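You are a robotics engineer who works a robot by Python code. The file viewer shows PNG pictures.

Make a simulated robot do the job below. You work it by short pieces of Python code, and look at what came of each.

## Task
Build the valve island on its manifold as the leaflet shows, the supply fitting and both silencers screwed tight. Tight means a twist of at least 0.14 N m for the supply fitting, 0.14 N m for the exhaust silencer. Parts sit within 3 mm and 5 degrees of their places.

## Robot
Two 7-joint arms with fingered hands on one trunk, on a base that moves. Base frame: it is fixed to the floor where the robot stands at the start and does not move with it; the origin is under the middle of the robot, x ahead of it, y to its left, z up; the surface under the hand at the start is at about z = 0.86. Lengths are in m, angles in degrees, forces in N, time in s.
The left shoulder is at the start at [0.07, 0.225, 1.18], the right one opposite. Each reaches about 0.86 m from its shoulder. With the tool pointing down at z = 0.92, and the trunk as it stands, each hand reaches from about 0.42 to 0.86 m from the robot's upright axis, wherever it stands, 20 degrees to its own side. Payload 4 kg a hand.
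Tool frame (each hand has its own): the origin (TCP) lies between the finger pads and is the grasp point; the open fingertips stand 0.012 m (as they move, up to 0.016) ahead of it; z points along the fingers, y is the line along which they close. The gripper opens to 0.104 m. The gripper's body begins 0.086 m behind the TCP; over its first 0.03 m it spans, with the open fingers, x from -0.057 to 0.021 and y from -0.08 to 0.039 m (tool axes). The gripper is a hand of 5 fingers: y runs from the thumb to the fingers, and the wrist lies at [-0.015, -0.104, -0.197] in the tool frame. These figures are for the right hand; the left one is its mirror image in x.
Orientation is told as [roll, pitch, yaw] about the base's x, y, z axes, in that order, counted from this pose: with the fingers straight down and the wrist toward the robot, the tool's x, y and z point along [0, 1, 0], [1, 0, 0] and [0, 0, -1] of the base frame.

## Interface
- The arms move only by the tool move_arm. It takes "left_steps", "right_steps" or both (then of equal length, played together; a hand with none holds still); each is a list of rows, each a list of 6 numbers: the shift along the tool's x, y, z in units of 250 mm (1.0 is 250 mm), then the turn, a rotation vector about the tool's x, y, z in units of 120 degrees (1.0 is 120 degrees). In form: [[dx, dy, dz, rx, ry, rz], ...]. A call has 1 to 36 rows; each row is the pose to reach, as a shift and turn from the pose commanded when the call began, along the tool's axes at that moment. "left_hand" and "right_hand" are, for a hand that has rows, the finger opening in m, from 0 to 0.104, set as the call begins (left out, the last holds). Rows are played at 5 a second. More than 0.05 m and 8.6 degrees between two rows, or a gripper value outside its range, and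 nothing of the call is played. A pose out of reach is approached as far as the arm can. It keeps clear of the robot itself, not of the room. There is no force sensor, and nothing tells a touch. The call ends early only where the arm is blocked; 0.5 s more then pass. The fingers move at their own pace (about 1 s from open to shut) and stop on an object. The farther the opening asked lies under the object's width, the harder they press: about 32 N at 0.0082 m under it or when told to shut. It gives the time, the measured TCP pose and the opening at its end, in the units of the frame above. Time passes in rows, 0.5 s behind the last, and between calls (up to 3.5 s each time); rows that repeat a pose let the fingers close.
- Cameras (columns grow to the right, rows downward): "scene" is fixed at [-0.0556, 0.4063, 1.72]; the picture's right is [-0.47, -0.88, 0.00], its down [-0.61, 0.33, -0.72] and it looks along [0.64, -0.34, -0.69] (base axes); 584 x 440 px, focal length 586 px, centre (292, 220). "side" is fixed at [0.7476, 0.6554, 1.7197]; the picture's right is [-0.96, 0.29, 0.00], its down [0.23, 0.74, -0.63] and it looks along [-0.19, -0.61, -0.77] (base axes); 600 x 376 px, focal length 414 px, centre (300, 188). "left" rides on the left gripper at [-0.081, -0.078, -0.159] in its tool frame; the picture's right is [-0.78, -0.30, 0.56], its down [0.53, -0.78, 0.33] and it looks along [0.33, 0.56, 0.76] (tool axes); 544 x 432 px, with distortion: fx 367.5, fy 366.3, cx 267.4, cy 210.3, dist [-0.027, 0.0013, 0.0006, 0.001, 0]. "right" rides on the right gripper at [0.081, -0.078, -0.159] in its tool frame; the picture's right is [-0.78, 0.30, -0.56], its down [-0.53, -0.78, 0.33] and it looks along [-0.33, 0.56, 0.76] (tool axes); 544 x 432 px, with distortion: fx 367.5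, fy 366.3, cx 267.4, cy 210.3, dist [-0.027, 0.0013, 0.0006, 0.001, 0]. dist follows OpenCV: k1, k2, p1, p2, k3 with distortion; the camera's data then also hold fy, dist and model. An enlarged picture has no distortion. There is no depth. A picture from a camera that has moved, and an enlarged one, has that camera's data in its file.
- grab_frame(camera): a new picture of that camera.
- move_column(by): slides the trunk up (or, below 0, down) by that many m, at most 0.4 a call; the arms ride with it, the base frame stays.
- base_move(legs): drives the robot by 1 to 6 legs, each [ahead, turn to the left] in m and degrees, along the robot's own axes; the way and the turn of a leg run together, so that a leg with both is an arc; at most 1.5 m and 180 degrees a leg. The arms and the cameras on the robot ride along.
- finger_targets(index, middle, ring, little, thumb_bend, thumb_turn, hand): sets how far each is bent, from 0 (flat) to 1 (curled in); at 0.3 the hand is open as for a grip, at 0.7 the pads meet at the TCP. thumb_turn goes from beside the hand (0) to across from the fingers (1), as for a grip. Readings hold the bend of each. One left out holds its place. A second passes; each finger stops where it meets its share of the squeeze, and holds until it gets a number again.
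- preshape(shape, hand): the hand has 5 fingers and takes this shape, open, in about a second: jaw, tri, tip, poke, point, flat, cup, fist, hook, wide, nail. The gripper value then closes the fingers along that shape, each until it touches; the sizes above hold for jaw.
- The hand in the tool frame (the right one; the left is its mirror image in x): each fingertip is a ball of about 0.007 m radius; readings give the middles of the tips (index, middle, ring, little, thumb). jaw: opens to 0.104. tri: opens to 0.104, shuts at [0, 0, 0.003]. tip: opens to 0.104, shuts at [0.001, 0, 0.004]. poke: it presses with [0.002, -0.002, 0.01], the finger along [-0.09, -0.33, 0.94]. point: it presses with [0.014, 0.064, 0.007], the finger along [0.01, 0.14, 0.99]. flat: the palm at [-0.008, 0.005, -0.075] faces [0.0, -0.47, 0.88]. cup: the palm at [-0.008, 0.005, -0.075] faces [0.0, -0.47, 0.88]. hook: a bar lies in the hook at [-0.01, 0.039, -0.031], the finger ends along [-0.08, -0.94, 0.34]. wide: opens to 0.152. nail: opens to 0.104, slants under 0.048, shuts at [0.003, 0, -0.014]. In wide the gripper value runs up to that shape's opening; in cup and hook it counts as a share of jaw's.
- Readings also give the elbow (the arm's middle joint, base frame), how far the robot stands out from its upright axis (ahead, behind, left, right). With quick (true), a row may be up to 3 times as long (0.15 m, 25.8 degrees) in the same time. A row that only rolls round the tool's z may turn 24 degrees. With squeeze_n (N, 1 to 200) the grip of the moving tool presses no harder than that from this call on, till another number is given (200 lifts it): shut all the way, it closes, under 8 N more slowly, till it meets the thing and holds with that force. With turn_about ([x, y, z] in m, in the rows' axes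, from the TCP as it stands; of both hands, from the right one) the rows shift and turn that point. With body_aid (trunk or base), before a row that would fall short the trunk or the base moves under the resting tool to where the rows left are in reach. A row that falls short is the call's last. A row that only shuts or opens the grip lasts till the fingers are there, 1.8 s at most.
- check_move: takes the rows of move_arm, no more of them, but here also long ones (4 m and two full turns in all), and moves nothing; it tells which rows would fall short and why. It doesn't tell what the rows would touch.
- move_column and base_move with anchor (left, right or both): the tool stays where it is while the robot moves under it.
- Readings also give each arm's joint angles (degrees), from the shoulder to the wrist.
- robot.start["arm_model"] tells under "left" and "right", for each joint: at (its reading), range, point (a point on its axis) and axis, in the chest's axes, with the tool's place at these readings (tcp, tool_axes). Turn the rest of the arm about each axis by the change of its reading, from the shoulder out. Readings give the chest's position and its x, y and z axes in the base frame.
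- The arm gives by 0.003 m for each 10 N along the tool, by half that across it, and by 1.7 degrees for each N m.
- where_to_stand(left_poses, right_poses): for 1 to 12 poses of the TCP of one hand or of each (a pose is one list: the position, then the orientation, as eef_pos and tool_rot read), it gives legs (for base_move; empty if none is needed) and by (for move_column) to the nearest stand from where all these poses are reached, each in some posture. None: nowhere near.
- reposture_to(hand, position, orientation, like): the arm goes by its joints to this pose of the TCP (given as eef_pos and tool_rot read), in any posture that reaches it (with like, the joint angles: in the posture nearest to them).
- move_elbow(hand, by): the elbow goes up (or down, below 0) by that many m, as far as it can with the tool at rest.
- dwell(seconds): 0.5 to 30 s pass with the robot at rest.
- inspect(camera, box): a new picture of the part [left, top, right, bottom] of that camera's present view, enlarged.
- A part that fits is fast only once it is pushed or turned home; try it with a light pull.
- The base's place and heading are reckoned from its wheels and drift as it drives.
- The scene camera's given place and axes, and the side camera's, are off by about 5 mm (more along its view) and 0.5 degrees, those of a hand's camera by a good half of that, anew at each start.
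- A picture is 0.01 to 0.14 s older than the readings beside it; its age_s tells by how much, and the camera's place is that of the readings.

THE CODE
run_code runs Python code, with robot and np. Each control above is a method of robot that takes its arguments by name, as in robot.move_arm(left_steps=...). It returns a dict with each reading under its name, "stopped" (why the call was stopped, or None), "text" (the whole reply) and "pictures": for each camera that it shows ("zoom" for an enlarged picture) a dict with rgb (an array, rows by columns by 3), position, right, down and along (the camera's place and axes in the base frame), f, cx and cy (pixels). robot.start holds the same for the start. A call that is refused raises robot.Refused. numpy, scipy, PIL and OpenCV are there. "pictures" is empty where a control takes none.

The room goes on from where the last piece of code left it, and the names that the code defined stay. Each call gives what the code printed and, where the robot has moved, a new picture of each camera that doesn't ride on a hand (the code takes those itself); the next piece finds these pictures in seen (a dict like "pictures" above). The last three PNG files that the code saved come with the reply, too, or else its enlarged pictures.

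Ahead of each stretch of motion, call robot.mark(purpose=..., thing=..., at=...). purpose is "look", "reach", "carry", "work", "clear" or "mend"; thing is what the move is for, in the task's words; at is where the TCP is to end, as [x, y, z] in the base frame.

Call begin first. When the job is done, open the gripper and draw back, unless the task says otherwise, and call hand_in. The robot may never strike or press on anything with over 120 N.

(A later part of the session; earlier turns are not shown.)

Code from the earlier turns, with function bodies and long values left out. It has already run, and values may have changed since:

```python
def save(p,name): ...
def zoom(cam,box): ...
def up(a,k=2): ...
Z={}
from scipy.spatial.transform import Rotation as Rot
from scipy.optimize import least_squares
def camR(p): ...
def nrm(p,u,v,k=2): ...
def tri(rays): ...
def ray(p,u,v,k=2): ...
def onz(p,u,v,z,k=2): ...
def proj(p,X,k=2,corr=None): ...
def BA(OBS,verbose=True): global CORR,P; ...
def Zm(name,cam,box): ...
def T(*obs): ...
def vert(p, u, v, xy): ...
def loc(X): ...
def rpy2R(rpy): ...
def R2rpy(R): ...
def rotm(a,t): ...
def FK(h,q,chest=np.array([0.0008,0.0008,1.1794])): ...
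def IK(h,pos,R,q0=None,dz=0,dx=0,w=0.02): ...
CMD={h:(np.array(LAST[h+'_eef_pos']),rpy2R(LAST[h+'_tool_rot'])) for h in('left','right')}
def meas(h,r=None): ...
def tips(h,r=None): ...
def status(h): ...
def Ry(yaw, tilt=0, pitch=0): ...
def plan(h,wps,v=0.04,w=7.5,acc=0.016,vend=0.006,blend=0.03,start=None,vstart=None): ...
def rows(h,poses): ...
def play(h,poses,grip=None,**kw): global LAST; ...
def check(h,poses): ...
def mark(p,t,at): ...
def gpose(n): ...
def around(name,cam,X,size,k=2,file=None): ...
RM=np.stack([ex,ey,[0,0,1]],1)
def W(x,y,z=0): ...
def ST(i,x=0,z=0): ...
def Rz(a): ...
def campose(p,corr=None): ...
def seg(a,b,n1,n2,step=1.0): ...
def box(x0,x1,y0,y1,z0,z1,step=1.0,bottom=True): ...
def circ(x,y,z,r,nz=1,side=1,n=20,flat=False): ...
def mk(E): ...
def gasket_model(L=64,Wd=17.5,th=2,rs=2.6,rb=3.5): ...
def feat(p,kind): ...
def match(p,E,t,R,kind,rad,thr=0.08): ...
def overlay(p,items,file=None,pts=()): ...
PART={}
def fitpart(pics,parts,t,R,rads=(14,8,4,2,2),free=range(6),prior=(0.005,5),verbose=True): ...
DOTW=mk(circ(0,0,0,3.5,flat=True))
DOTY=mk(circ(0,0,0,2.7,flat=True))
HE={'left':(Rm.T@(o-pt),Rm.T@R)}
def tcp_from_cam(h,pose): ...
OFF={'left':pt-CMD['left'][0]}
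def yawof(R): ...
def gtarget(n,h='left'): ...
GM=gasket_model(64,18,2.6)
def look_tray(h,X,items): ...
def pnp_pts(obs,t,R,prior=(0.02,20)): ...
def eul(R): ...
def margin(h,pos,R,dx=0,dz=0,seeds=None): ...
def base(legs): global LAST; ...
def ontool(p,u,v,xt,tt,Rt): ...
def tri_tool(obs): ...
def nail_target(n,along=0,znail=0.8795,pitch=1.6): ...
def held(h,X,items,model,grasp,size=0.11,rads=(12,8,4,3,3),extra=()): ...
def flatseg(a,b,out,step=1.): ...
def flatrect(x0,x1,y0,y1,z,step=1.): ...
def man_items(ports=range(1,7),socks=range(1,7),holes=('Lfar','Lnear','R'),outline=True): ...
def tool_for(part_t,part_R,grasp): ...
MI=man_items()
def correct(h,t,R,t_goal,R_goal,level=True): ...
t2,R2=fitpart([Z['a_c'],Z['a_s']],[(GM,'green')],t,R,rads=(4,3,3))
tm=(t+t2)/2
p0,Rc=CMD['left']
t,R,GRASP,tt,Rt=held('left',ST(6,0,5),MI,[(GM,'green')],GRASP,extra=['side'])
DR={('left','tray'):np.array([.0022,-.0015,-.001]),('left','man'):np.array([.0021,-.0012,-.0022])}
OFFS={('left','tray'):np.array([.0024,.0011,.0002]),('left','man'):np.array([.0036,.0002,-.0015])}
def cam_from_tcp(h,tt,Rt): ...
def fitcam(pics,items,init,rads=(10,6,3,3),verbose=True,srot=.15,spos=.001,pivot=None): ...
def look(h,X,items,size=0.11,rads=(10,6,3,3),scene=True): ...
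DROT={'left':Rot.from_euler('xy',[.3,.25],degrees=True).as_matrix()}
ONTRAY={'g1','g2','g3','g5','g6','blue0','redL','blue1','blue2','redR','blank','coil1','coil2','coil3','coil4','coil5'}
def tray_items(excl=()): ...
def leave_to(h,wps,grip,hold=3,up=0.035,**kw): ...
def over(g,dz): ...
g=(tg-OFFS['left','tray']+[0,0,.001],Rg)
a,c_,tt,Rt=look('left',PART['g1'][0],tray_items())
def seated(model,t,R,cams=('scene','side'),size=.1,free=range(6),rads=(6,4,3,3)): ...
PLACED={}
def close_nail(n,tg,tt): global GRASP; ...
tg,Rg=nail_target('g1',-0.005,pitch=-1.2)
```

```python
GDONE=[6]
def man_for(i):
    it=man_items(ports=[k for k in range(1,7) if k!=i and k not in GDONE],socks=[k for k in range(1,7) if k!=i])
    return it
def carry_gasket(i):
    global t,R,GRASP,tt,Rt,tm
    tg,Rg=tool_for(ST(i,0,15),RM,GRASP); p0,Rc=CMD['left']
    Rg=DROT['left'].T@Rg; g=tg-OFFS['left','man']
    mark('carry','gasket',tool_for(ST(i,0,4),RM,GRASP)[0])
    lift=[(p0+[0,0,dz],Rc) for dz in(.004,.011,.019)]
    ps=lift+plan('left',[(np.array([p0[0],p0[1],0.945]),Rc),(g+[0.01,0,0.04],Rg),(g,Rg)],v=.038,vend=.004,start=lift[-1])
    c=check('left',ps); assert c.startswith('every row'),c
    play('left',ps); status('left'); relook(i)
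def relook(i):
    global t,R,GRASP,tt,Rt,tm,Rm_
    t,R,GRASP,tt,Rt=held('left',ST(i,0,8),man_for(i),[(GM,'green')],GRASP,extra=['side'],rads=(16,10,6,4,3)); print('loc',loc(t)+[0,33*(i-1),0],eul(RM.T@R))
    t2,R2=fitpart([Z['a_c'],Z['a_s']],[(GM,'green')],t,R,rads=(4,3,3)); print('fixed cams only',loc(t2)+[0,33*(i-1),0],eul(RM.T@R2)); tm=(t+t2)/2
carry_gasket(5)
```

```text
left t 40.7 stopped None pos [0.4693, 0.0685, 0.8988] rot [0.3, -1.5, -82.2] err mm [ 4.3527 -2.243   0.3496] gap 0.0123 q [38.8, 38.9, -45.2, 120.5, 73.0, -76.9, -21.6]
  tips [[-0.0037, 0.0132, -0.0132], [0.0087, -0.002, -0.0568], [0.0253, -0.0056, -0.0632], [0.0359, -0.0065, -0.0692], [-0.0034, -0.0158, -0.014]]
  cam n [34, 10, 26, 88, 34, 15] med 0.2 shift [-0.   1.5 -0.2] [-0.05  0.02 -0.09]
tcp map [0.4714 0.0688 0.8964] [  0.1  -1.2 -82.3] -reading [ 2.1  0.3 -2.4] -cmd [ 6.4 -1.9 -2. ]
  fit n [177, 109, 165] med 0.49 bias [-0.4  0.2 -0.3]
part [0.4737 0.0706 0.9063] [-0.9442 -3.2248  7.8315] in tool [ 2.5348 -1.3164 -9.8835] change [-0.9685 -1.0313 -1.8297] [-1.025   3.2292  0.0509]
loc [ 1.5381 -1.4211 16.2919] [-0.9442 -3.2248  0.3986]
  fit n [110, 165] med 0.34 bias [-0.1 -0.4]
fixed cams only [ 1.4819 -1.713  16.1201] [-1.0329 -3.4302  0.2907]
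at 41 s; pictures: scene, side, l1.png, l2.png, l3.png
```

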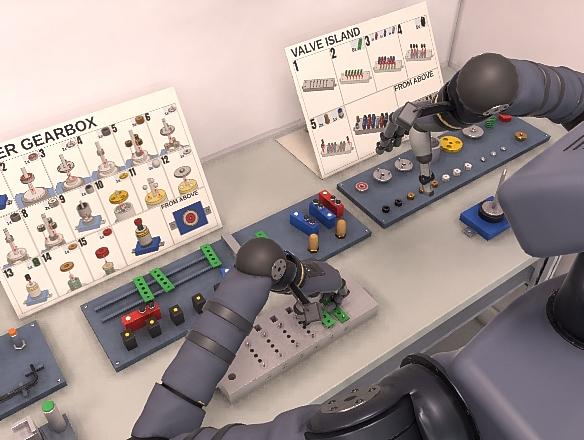

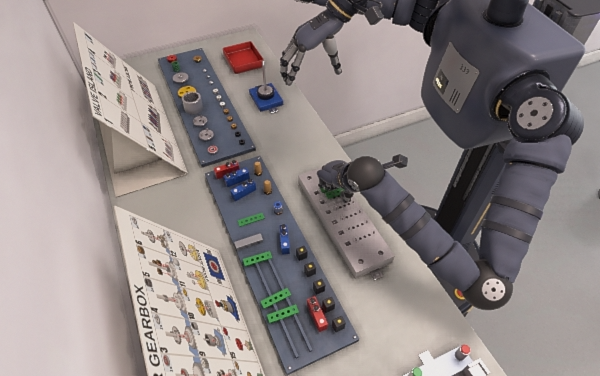

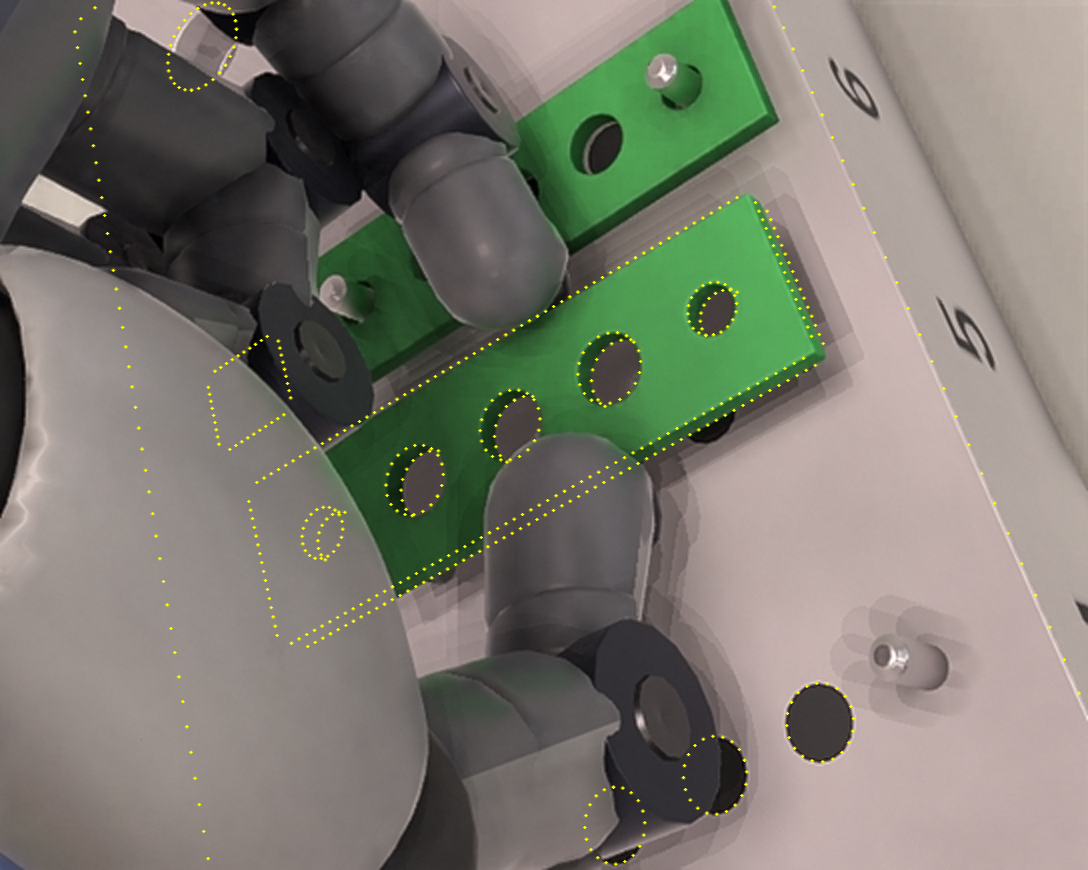

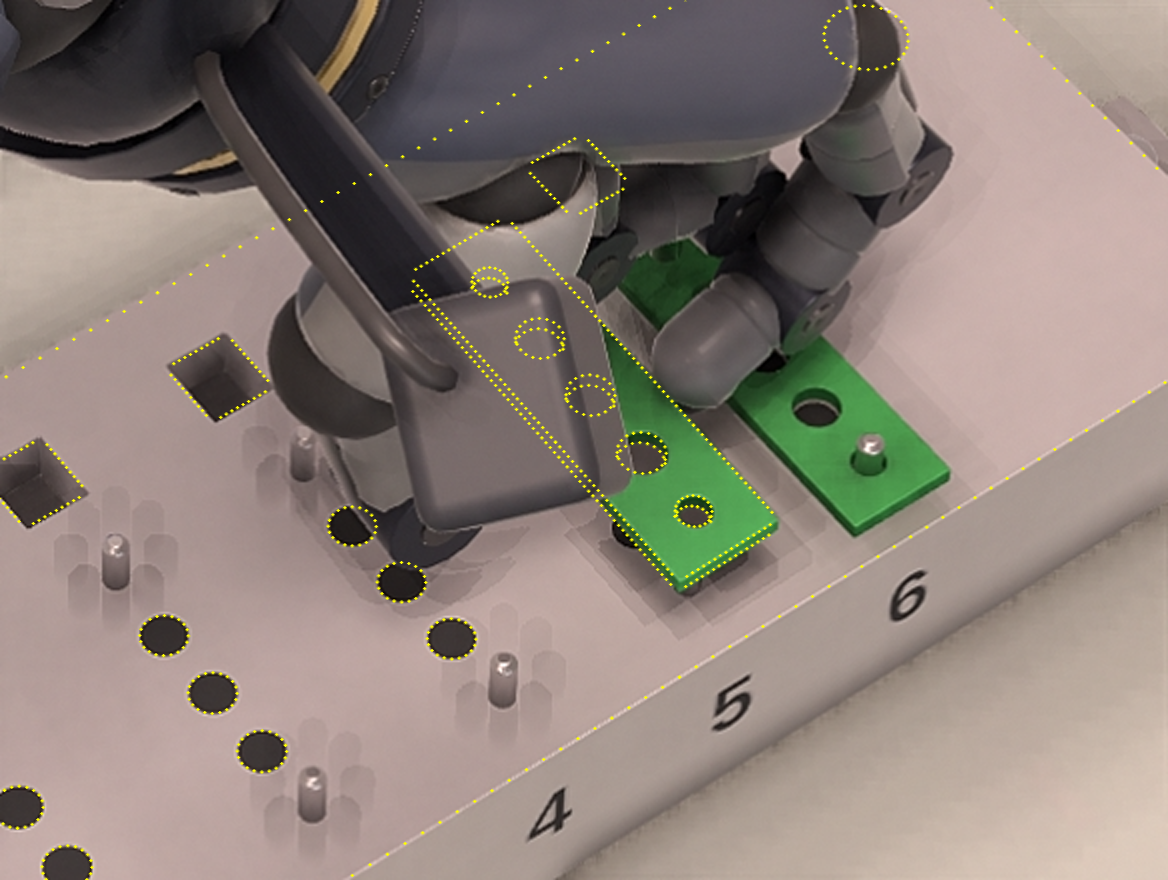

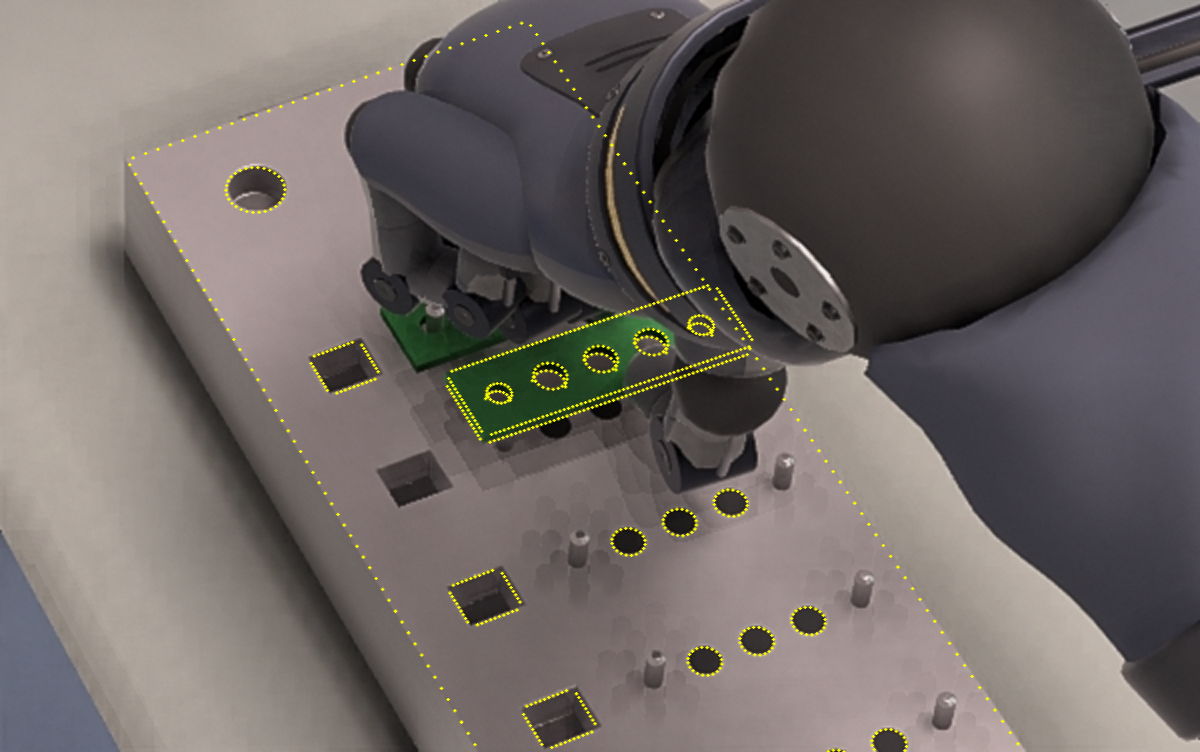

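```python
print(Z['a_l']['position'],robot.grab_frame(camera='left')['pictures']['left']['position'])
relook(5)
t6,R6=fitpart([Z['a_l'],Z['a_c'],Z['a_s']],[(GM,'green')],*PLACED['G6'],rads=(4,3,3)); print(loc(t6),eul(RM.T@R6))
around('f1','left',ST(6,-20,2),0.04,file='l3.png');
```

```text
[0.3777 0.1414 1.0539] [0.3777 0.1414 1.0539]
  cam n [34, 10, 26, 88, 35, 14] med 0.21 shift [-0.   1.  -0.1] [-0.05  0.02 -0.09]
tcp map [0.4714 0.0688 0.8964] [  0.1  -1.2 -82.3] -reading [ 2.1  0.3 -2.4] -cmd [ 6.4 -1.9 -2. ]
  fit n [177, 109, 165] med 0.51 bias [-0.4  0.2 -0.3]
part [0.4737 0.0706 0.9063] [-0.9286 -3.2638  7.8469] in tool [ 2.5369 -1.3182 -9.8917] change [ 0.0021 -0.0019 -0.0082] [ 0.0145  0.0409 -0.0167]
loc [ 1.5414 -1.4198 16.2949] [-0.9286 -3.2638  0.4139]
  fit n [110, 165] med 0.35 bias [-0.1 -0.4]
fixed cams only [ 1.4868 -1.7094 16.121 ] [-1.0165 -3.4769  0.3204]
  fit n [141, 124, 53] med 0.34 bias [ 0.1 -0.2 -1.5]
[   1.1361 -165.6548    2.6787] [ 2.6761 -0.8256  0.9874]
at 41 s; pictures: l1.png, l2.png, l3.png
```

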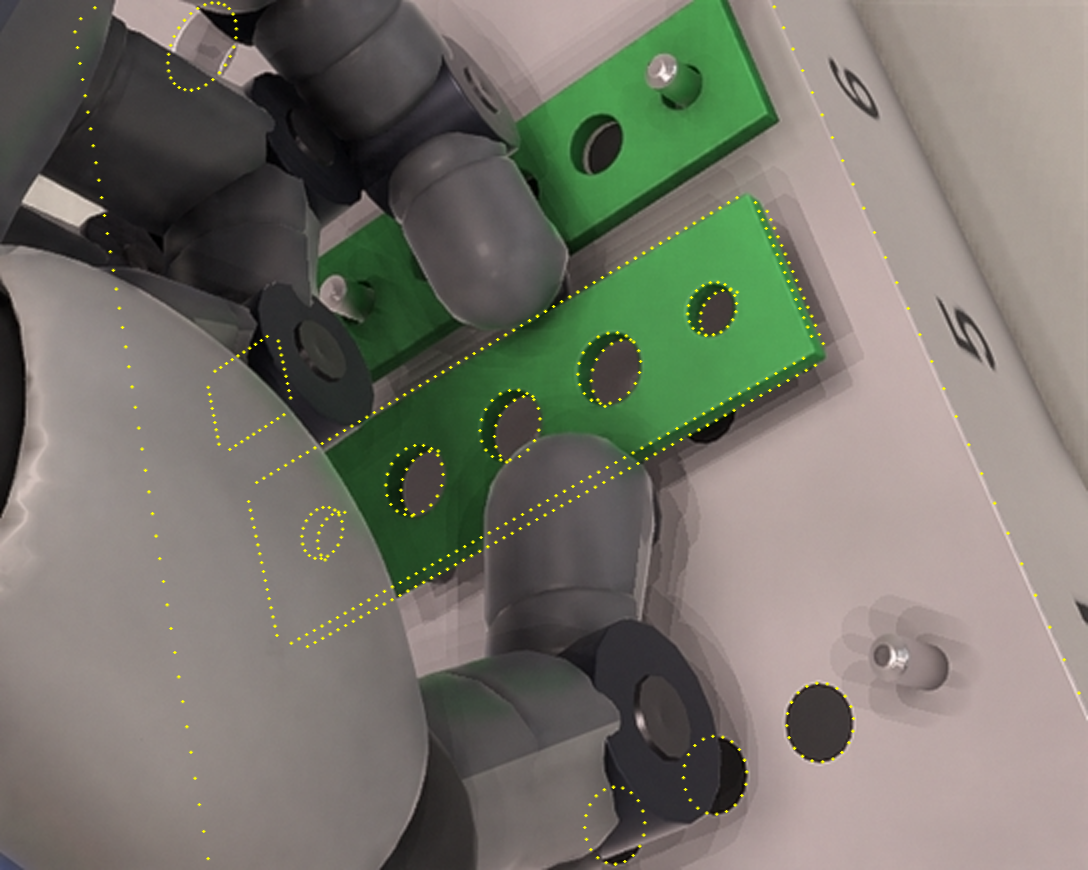

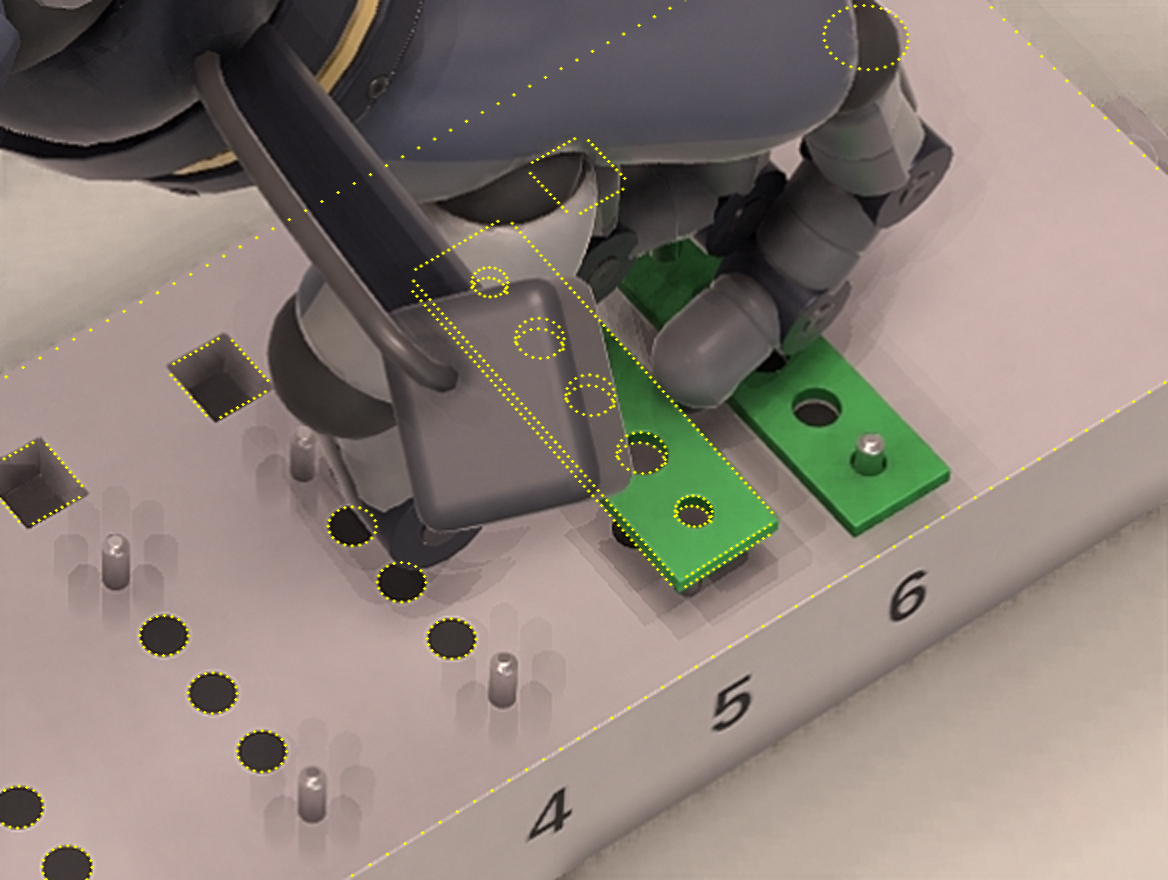

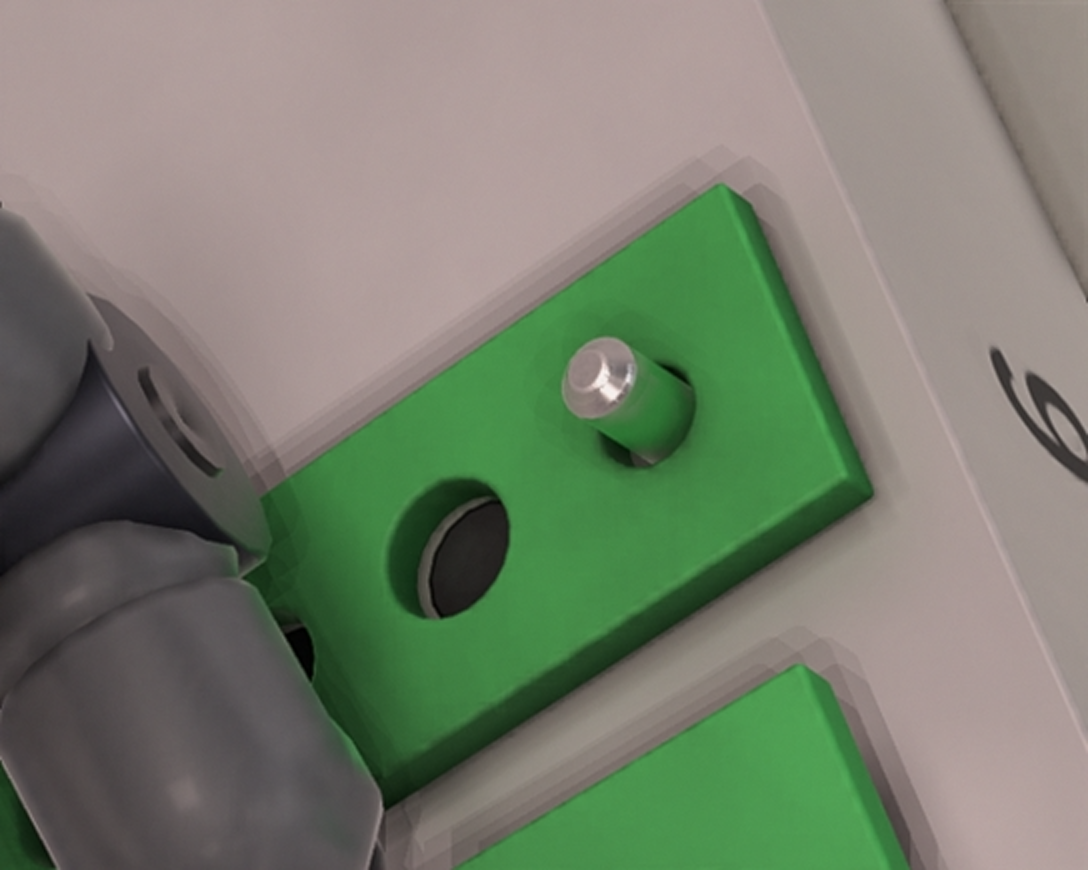

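```python
g=correct('left',tm,R,ST(5,0,13.3),RM,level=True)
play('left',plan('left',[g],v=.004,w=2,vend=.002)); status('left'); relook(5)
```

```text
left t 41.5 stopped None pos [0.4654, 0.0718, 0.8982] rot [-2.7, -0.7, -82.4] err mm [ 2.7369 -0.3985  2.5204] gap 0.0123 q [39.3, 38.7, -45.2, 118.8, 75.7, -78.4, -21.6]
  tips [[-0.0037, 0.0132, -0.0132], [0.0087, -0.002, -0.0568], [0.0253, -0.0056, -0.0632], [0.0359, -0.0065, -0.0692], [-0.0034, -0.0158, -0.014]]
  cam n [20, 11, 30, 81, 35] med 0.19 shift [ 0.5  0.1 -1.1] [-0.15 -0.02 -0.09]
tcp map [0.468  0.0715 0.8948] [ -2.9  -0.5 -82.5] -reading [ 2.6 -0.3 -3.4] -cmd [ 5.4 -0.7 -0.9]
  fit n [177, 131, 151] med 0.36 bias [-0.3 -0.  -0.3]
part [0.4709 0.0732 0.9043] [ 0.2628 -0.5479  7.7178] in tool [ 2.6125 -1.2206 -9.6925] change [0.0756 0.0976 0.1992] [ 0.4808  0.2611 -0.1693]
loc [-0.8534  1.4185 14.3375] [ 0.2628 -0.5479  0.2849]
  fit n [132, 151] med 0.27 bias [-0.  -0.3]
fixed cams only [-0.916   1.221  14.1594] [ 0.5579 -0.8672  0.3782]
at 42 s; pictures: scene, side, l1.png, l2.png, l3.png
```

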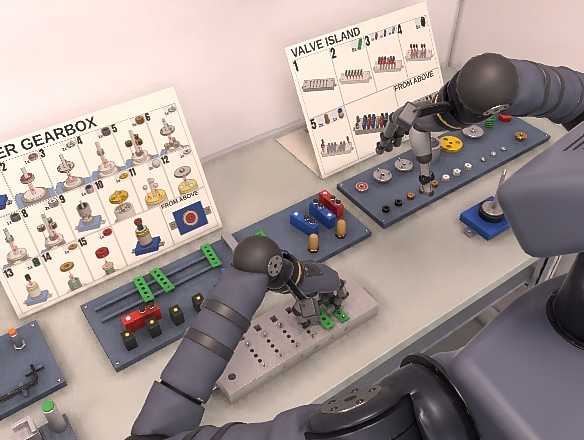

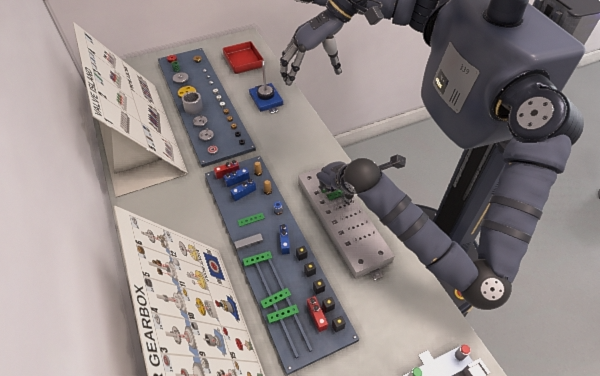

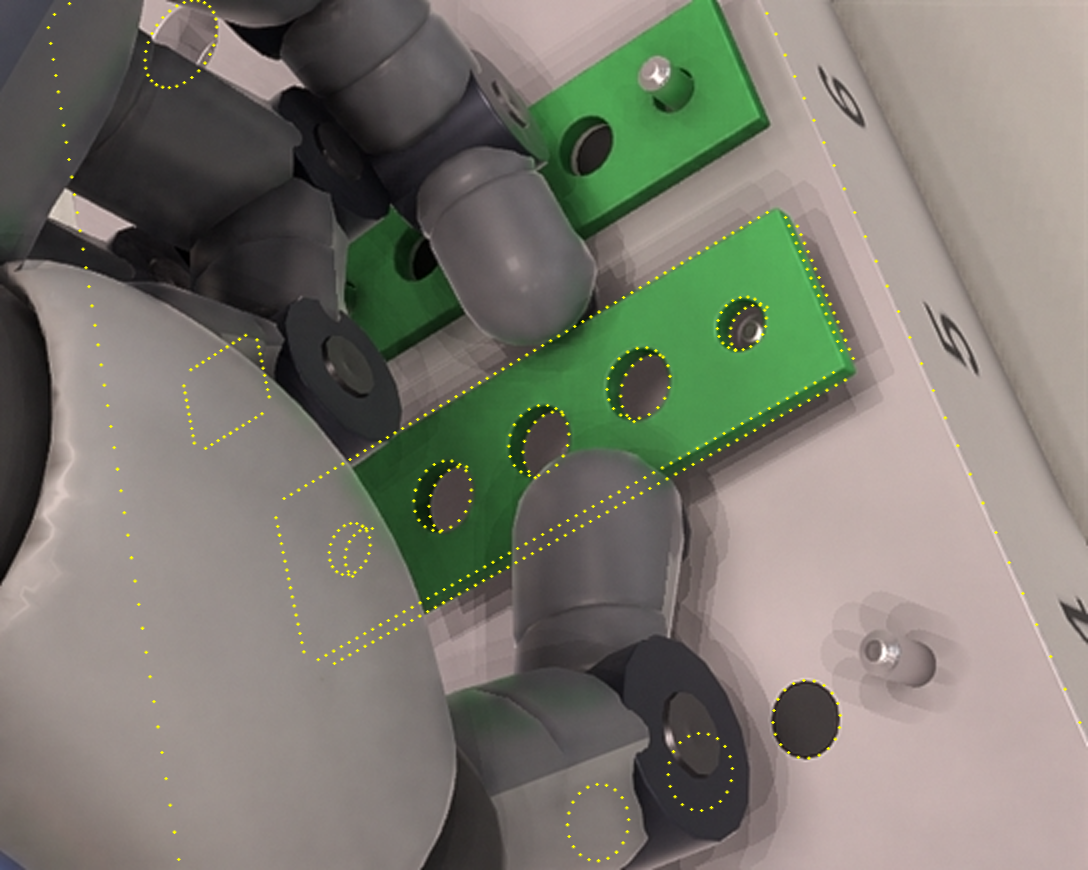

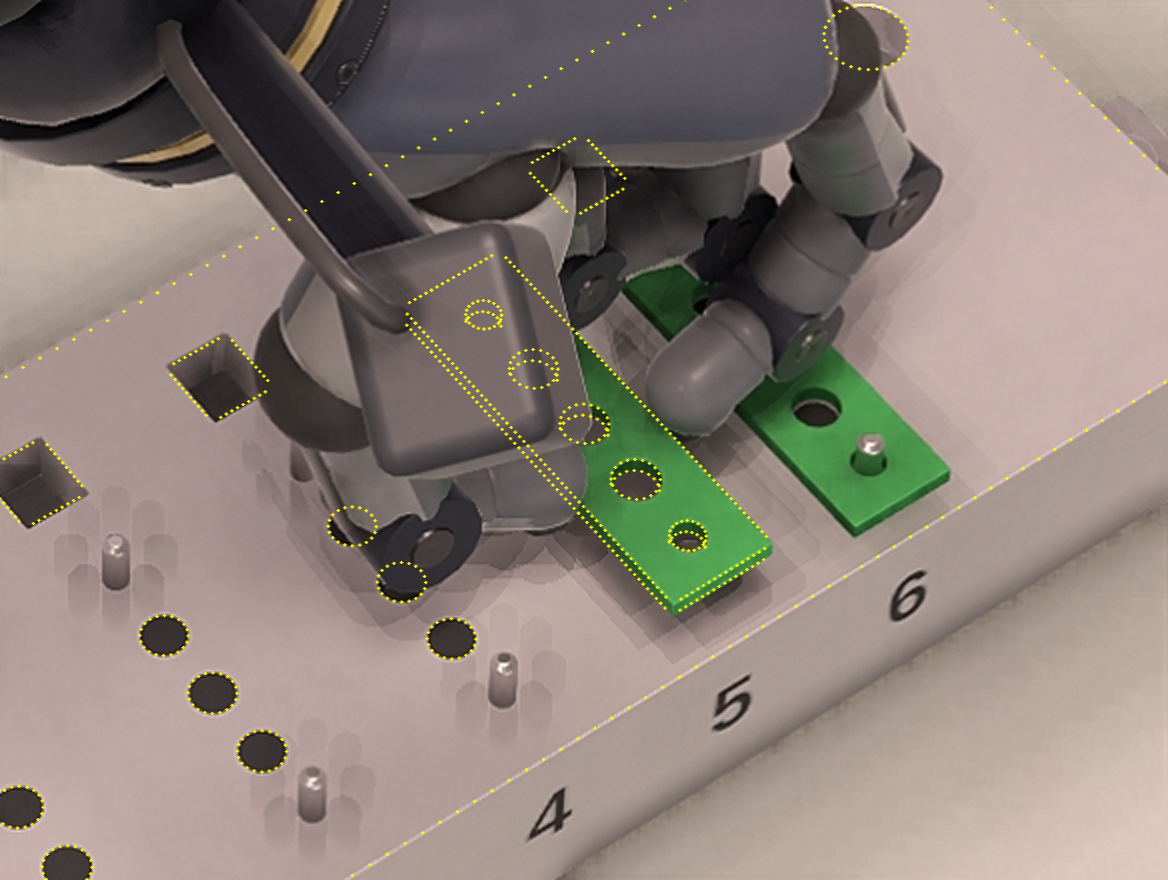

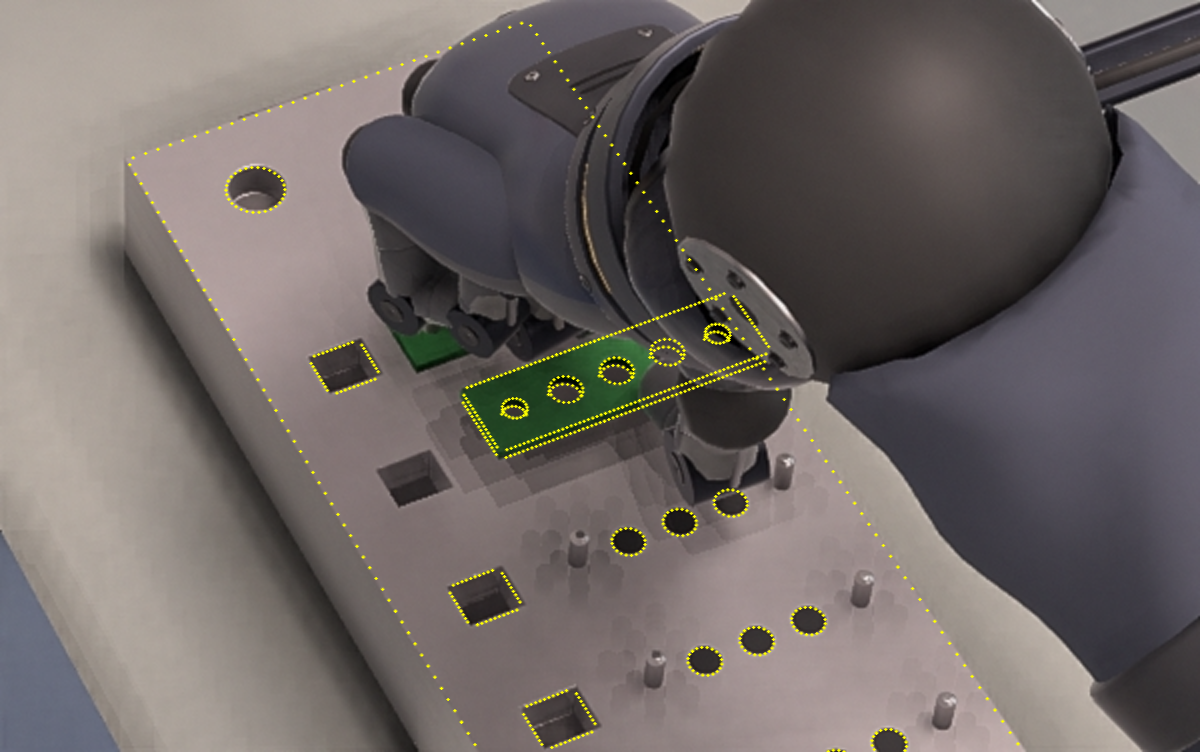

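```python
def lower_gasket(i,gain=.85,zend=3.3):
    goal=ST(i,0,zend); goal[:2]=tm[:2]+gain*(goal[:2]-tm[:2])
    g=correct('left',tm,R,goal,RM,level=False); p0,Rc=CMD['left']; top=p0[2]-g[0][2]; z12=(12.6-zend)/1000
    zs=[min(top,max(z12,(top+z12)/2)),min(top,z12)]+[z for z in(.0075,.0055,.003,.001,0) if z<top]
    play('left',[(g[0]+[0,0,z],g[1]) for z in zs]); status('left'); relook(i)
lower_gasket(5)
```

```text
left t 43.1 stopped None pos [0.466, 0.072, 0.8864] rot [-3.2, -0.6, -82.8] err mm [2.454  0.8022 1.6689] gap 0.0123 q [38.6, 38.3, -46.0, 117.6, 75.3, -77.9, -22.9]
  tips [[-0.0037, 0.0132, -0.0132], [0.0087, -0.002, -0.0568], [0.0253, -0.0056, -0.0632], [0.0359, -0.0065, -0.0692], [-0.0034, -0.0158, -0.014]]
  cam n [17, 25, 70, 30] med 0.24 shift [-0.  -1.4  0.4] [ 0.02 -0.03 -0.16]
tcp map [0.4682 0.0702 0.8842] [ -3.4  -0.3 -83. ] -reading [ 2.2 -1.8 -2.2] -cmd [ 4.7 -1.  -0.5]
  fit n [169, 125, 133] med 0.38 bias [-0.1 -0.1 -0.4]
part [0.4714 0.0717 0.8939] [ 3.0951 -0.4351  7.2946] in tool [ 2.793  -1.0754 -9.9488] change [ 0.1805  0.1452 -0.2562] [ 2.5593  0.3418 -0.2088]
loc [-0.5237 -0.0843  3.9476] [ 3.0951 -0.4351 -0.1384]
  fit n [125, 131] med 0.21 bias [-0.1 -0.4]
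fixed cams only [-0.5495 -0.1868  3.9446] [ 3.3664 -0.8414  0.0506]
at 43 s; pictures: scene, side, l1.png, l2.png, l3.png
```

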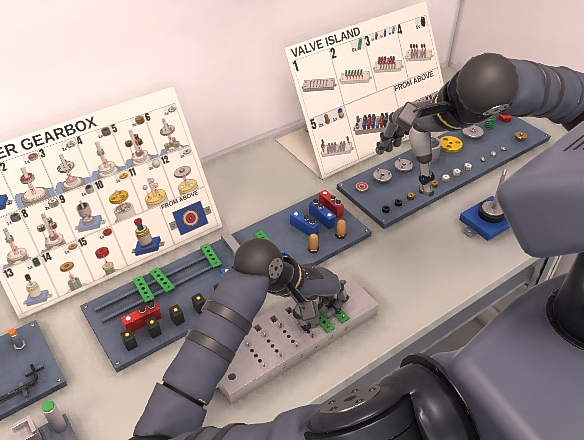

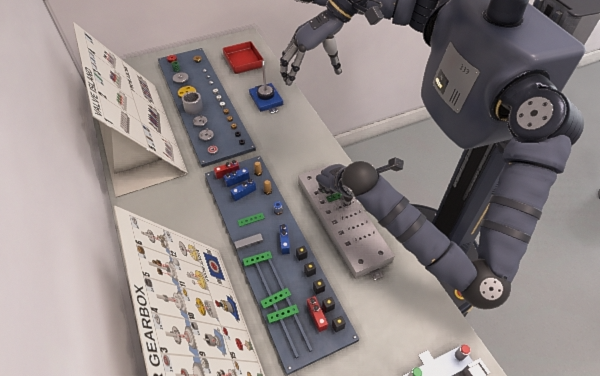

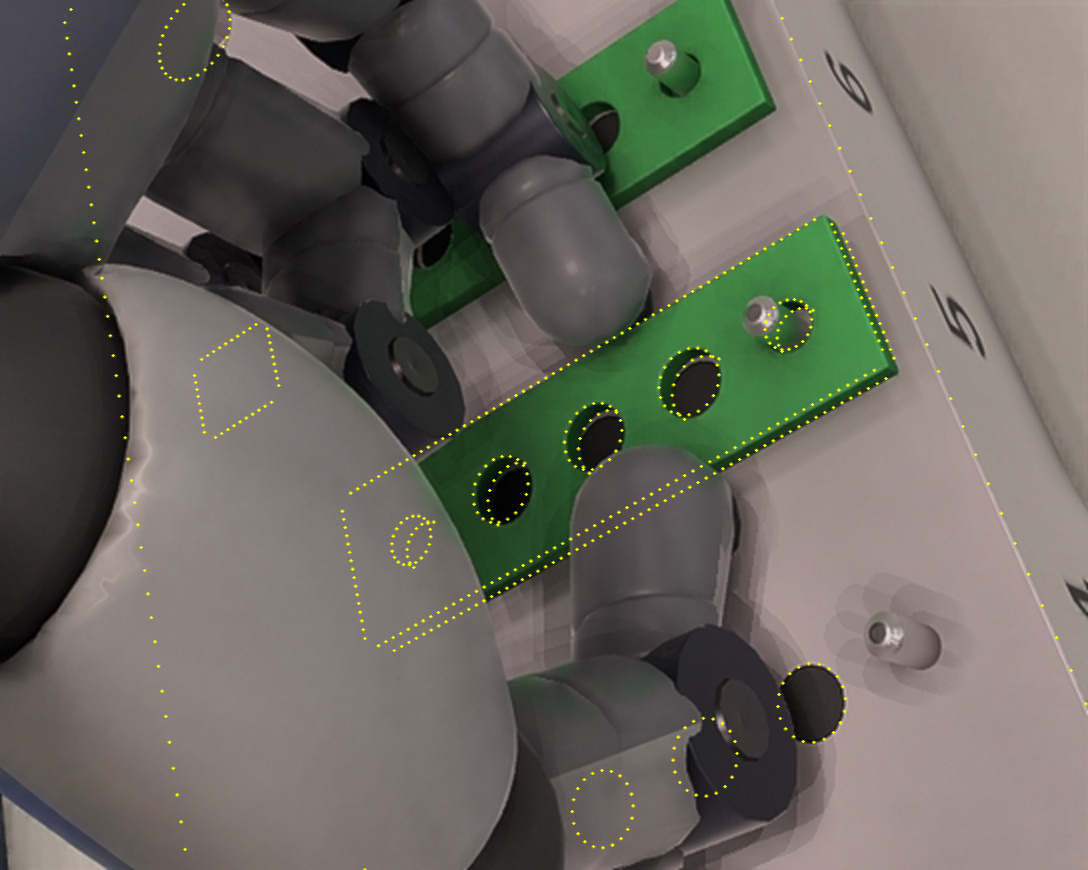

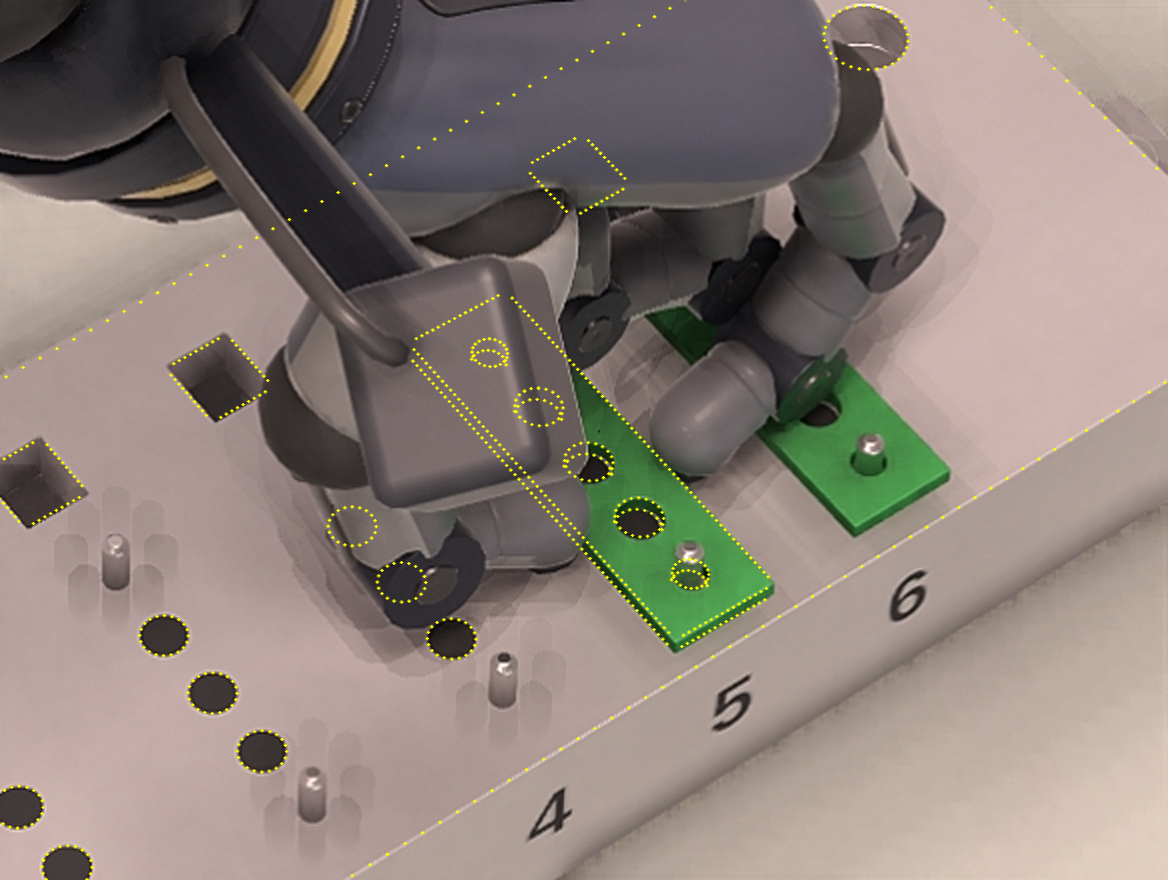

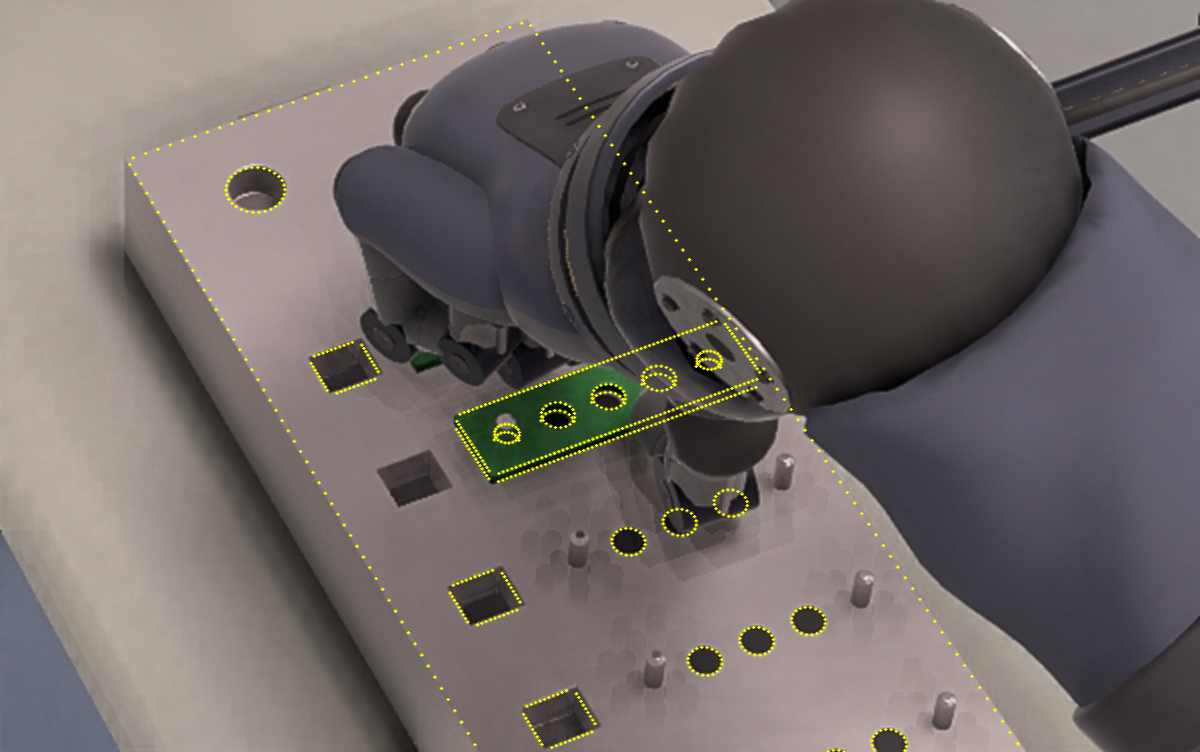

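```python
def nail_target(n,along=0,znail=0.8795,pitch=1.6):
    t_,R_=PART[n]; Rg=Ry(yawof(R_)-90,0,pitch); g=t_+R_@np.array([along,0,0]); g[2]=znail
    return g-Rg@np.array([-0.003,-0.0005,-0.0052]),Rg
def next_gasket(i,n,along,pitch,grip=0.028,znail=.8795):
    global tg,tt
    GDONE.append(i)
    tg,Rg=nail_target(n,along,znail,pitch); g=(tg-OFFS['left','tray']+[0,0,.001],Rg)
    mark('reach','gasket',tg)
    leave_to('left',[over(g,.06),g],grip,up=.05,vend=.003); status('left')
    a,c_,tt,Rt=look('left',PART[n][0],tray_items()); print('to go',(tg-tt)*1000)
    overlay(a,tray_items(),'l1.png');save(up(c_['rgb']),'l2.png'); 
    PLACED[f'G{i}']=seated([(GM,'green')],ST(i,0,3),RM); save(up(Z['v0']['rgb']),'l3.png')
next_gasket(5,'g2',-0.0035,-1.2)
```

```text
left t 47.8 stopped None pos [0.6868, 0.322, 0.8761] rot [-0.1, -1.4, -85.8] err mm [2.0331 1.627  1.091 ] gap 0.0284 q [62.0, 33.8, -38.5, 42.4, 87.5, -92.7, -87.0]
  tips [[-0.0021, 0.0216, -0.0138], [0.009, -0.0042, -0.0472], [0.0249, -0.0068, -0.0547], [0.0364, -0.008, -0.0616], [-0.0021, -0.0222, -0.0152]]
  cam n [218, 94, 156, 51, 20, 20, 20, 20, 20, 13, 95] med 0.4 shift [-0.8  0.6 -0.6] [ 0.04 -0.43 -0.12]
tcp map [0.6882 0.3214 0.875 ] [  0.1  -1.1 -85.9] -reading [ 1.4 -0.6 -1.1] -cmd [ 3.4  1.  -0. ]
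to go [-1.4044  0.3169 -0.6514]
  fit n [238, 221] med 0.11 bias [0.2 0.2]
seated [  -0.7387 -131.9543    4.0025] [ 4.9179  0.144  -0.645 ]
at 48 s; pictures: scene, side, l1.png, l2.png, l3.png
```

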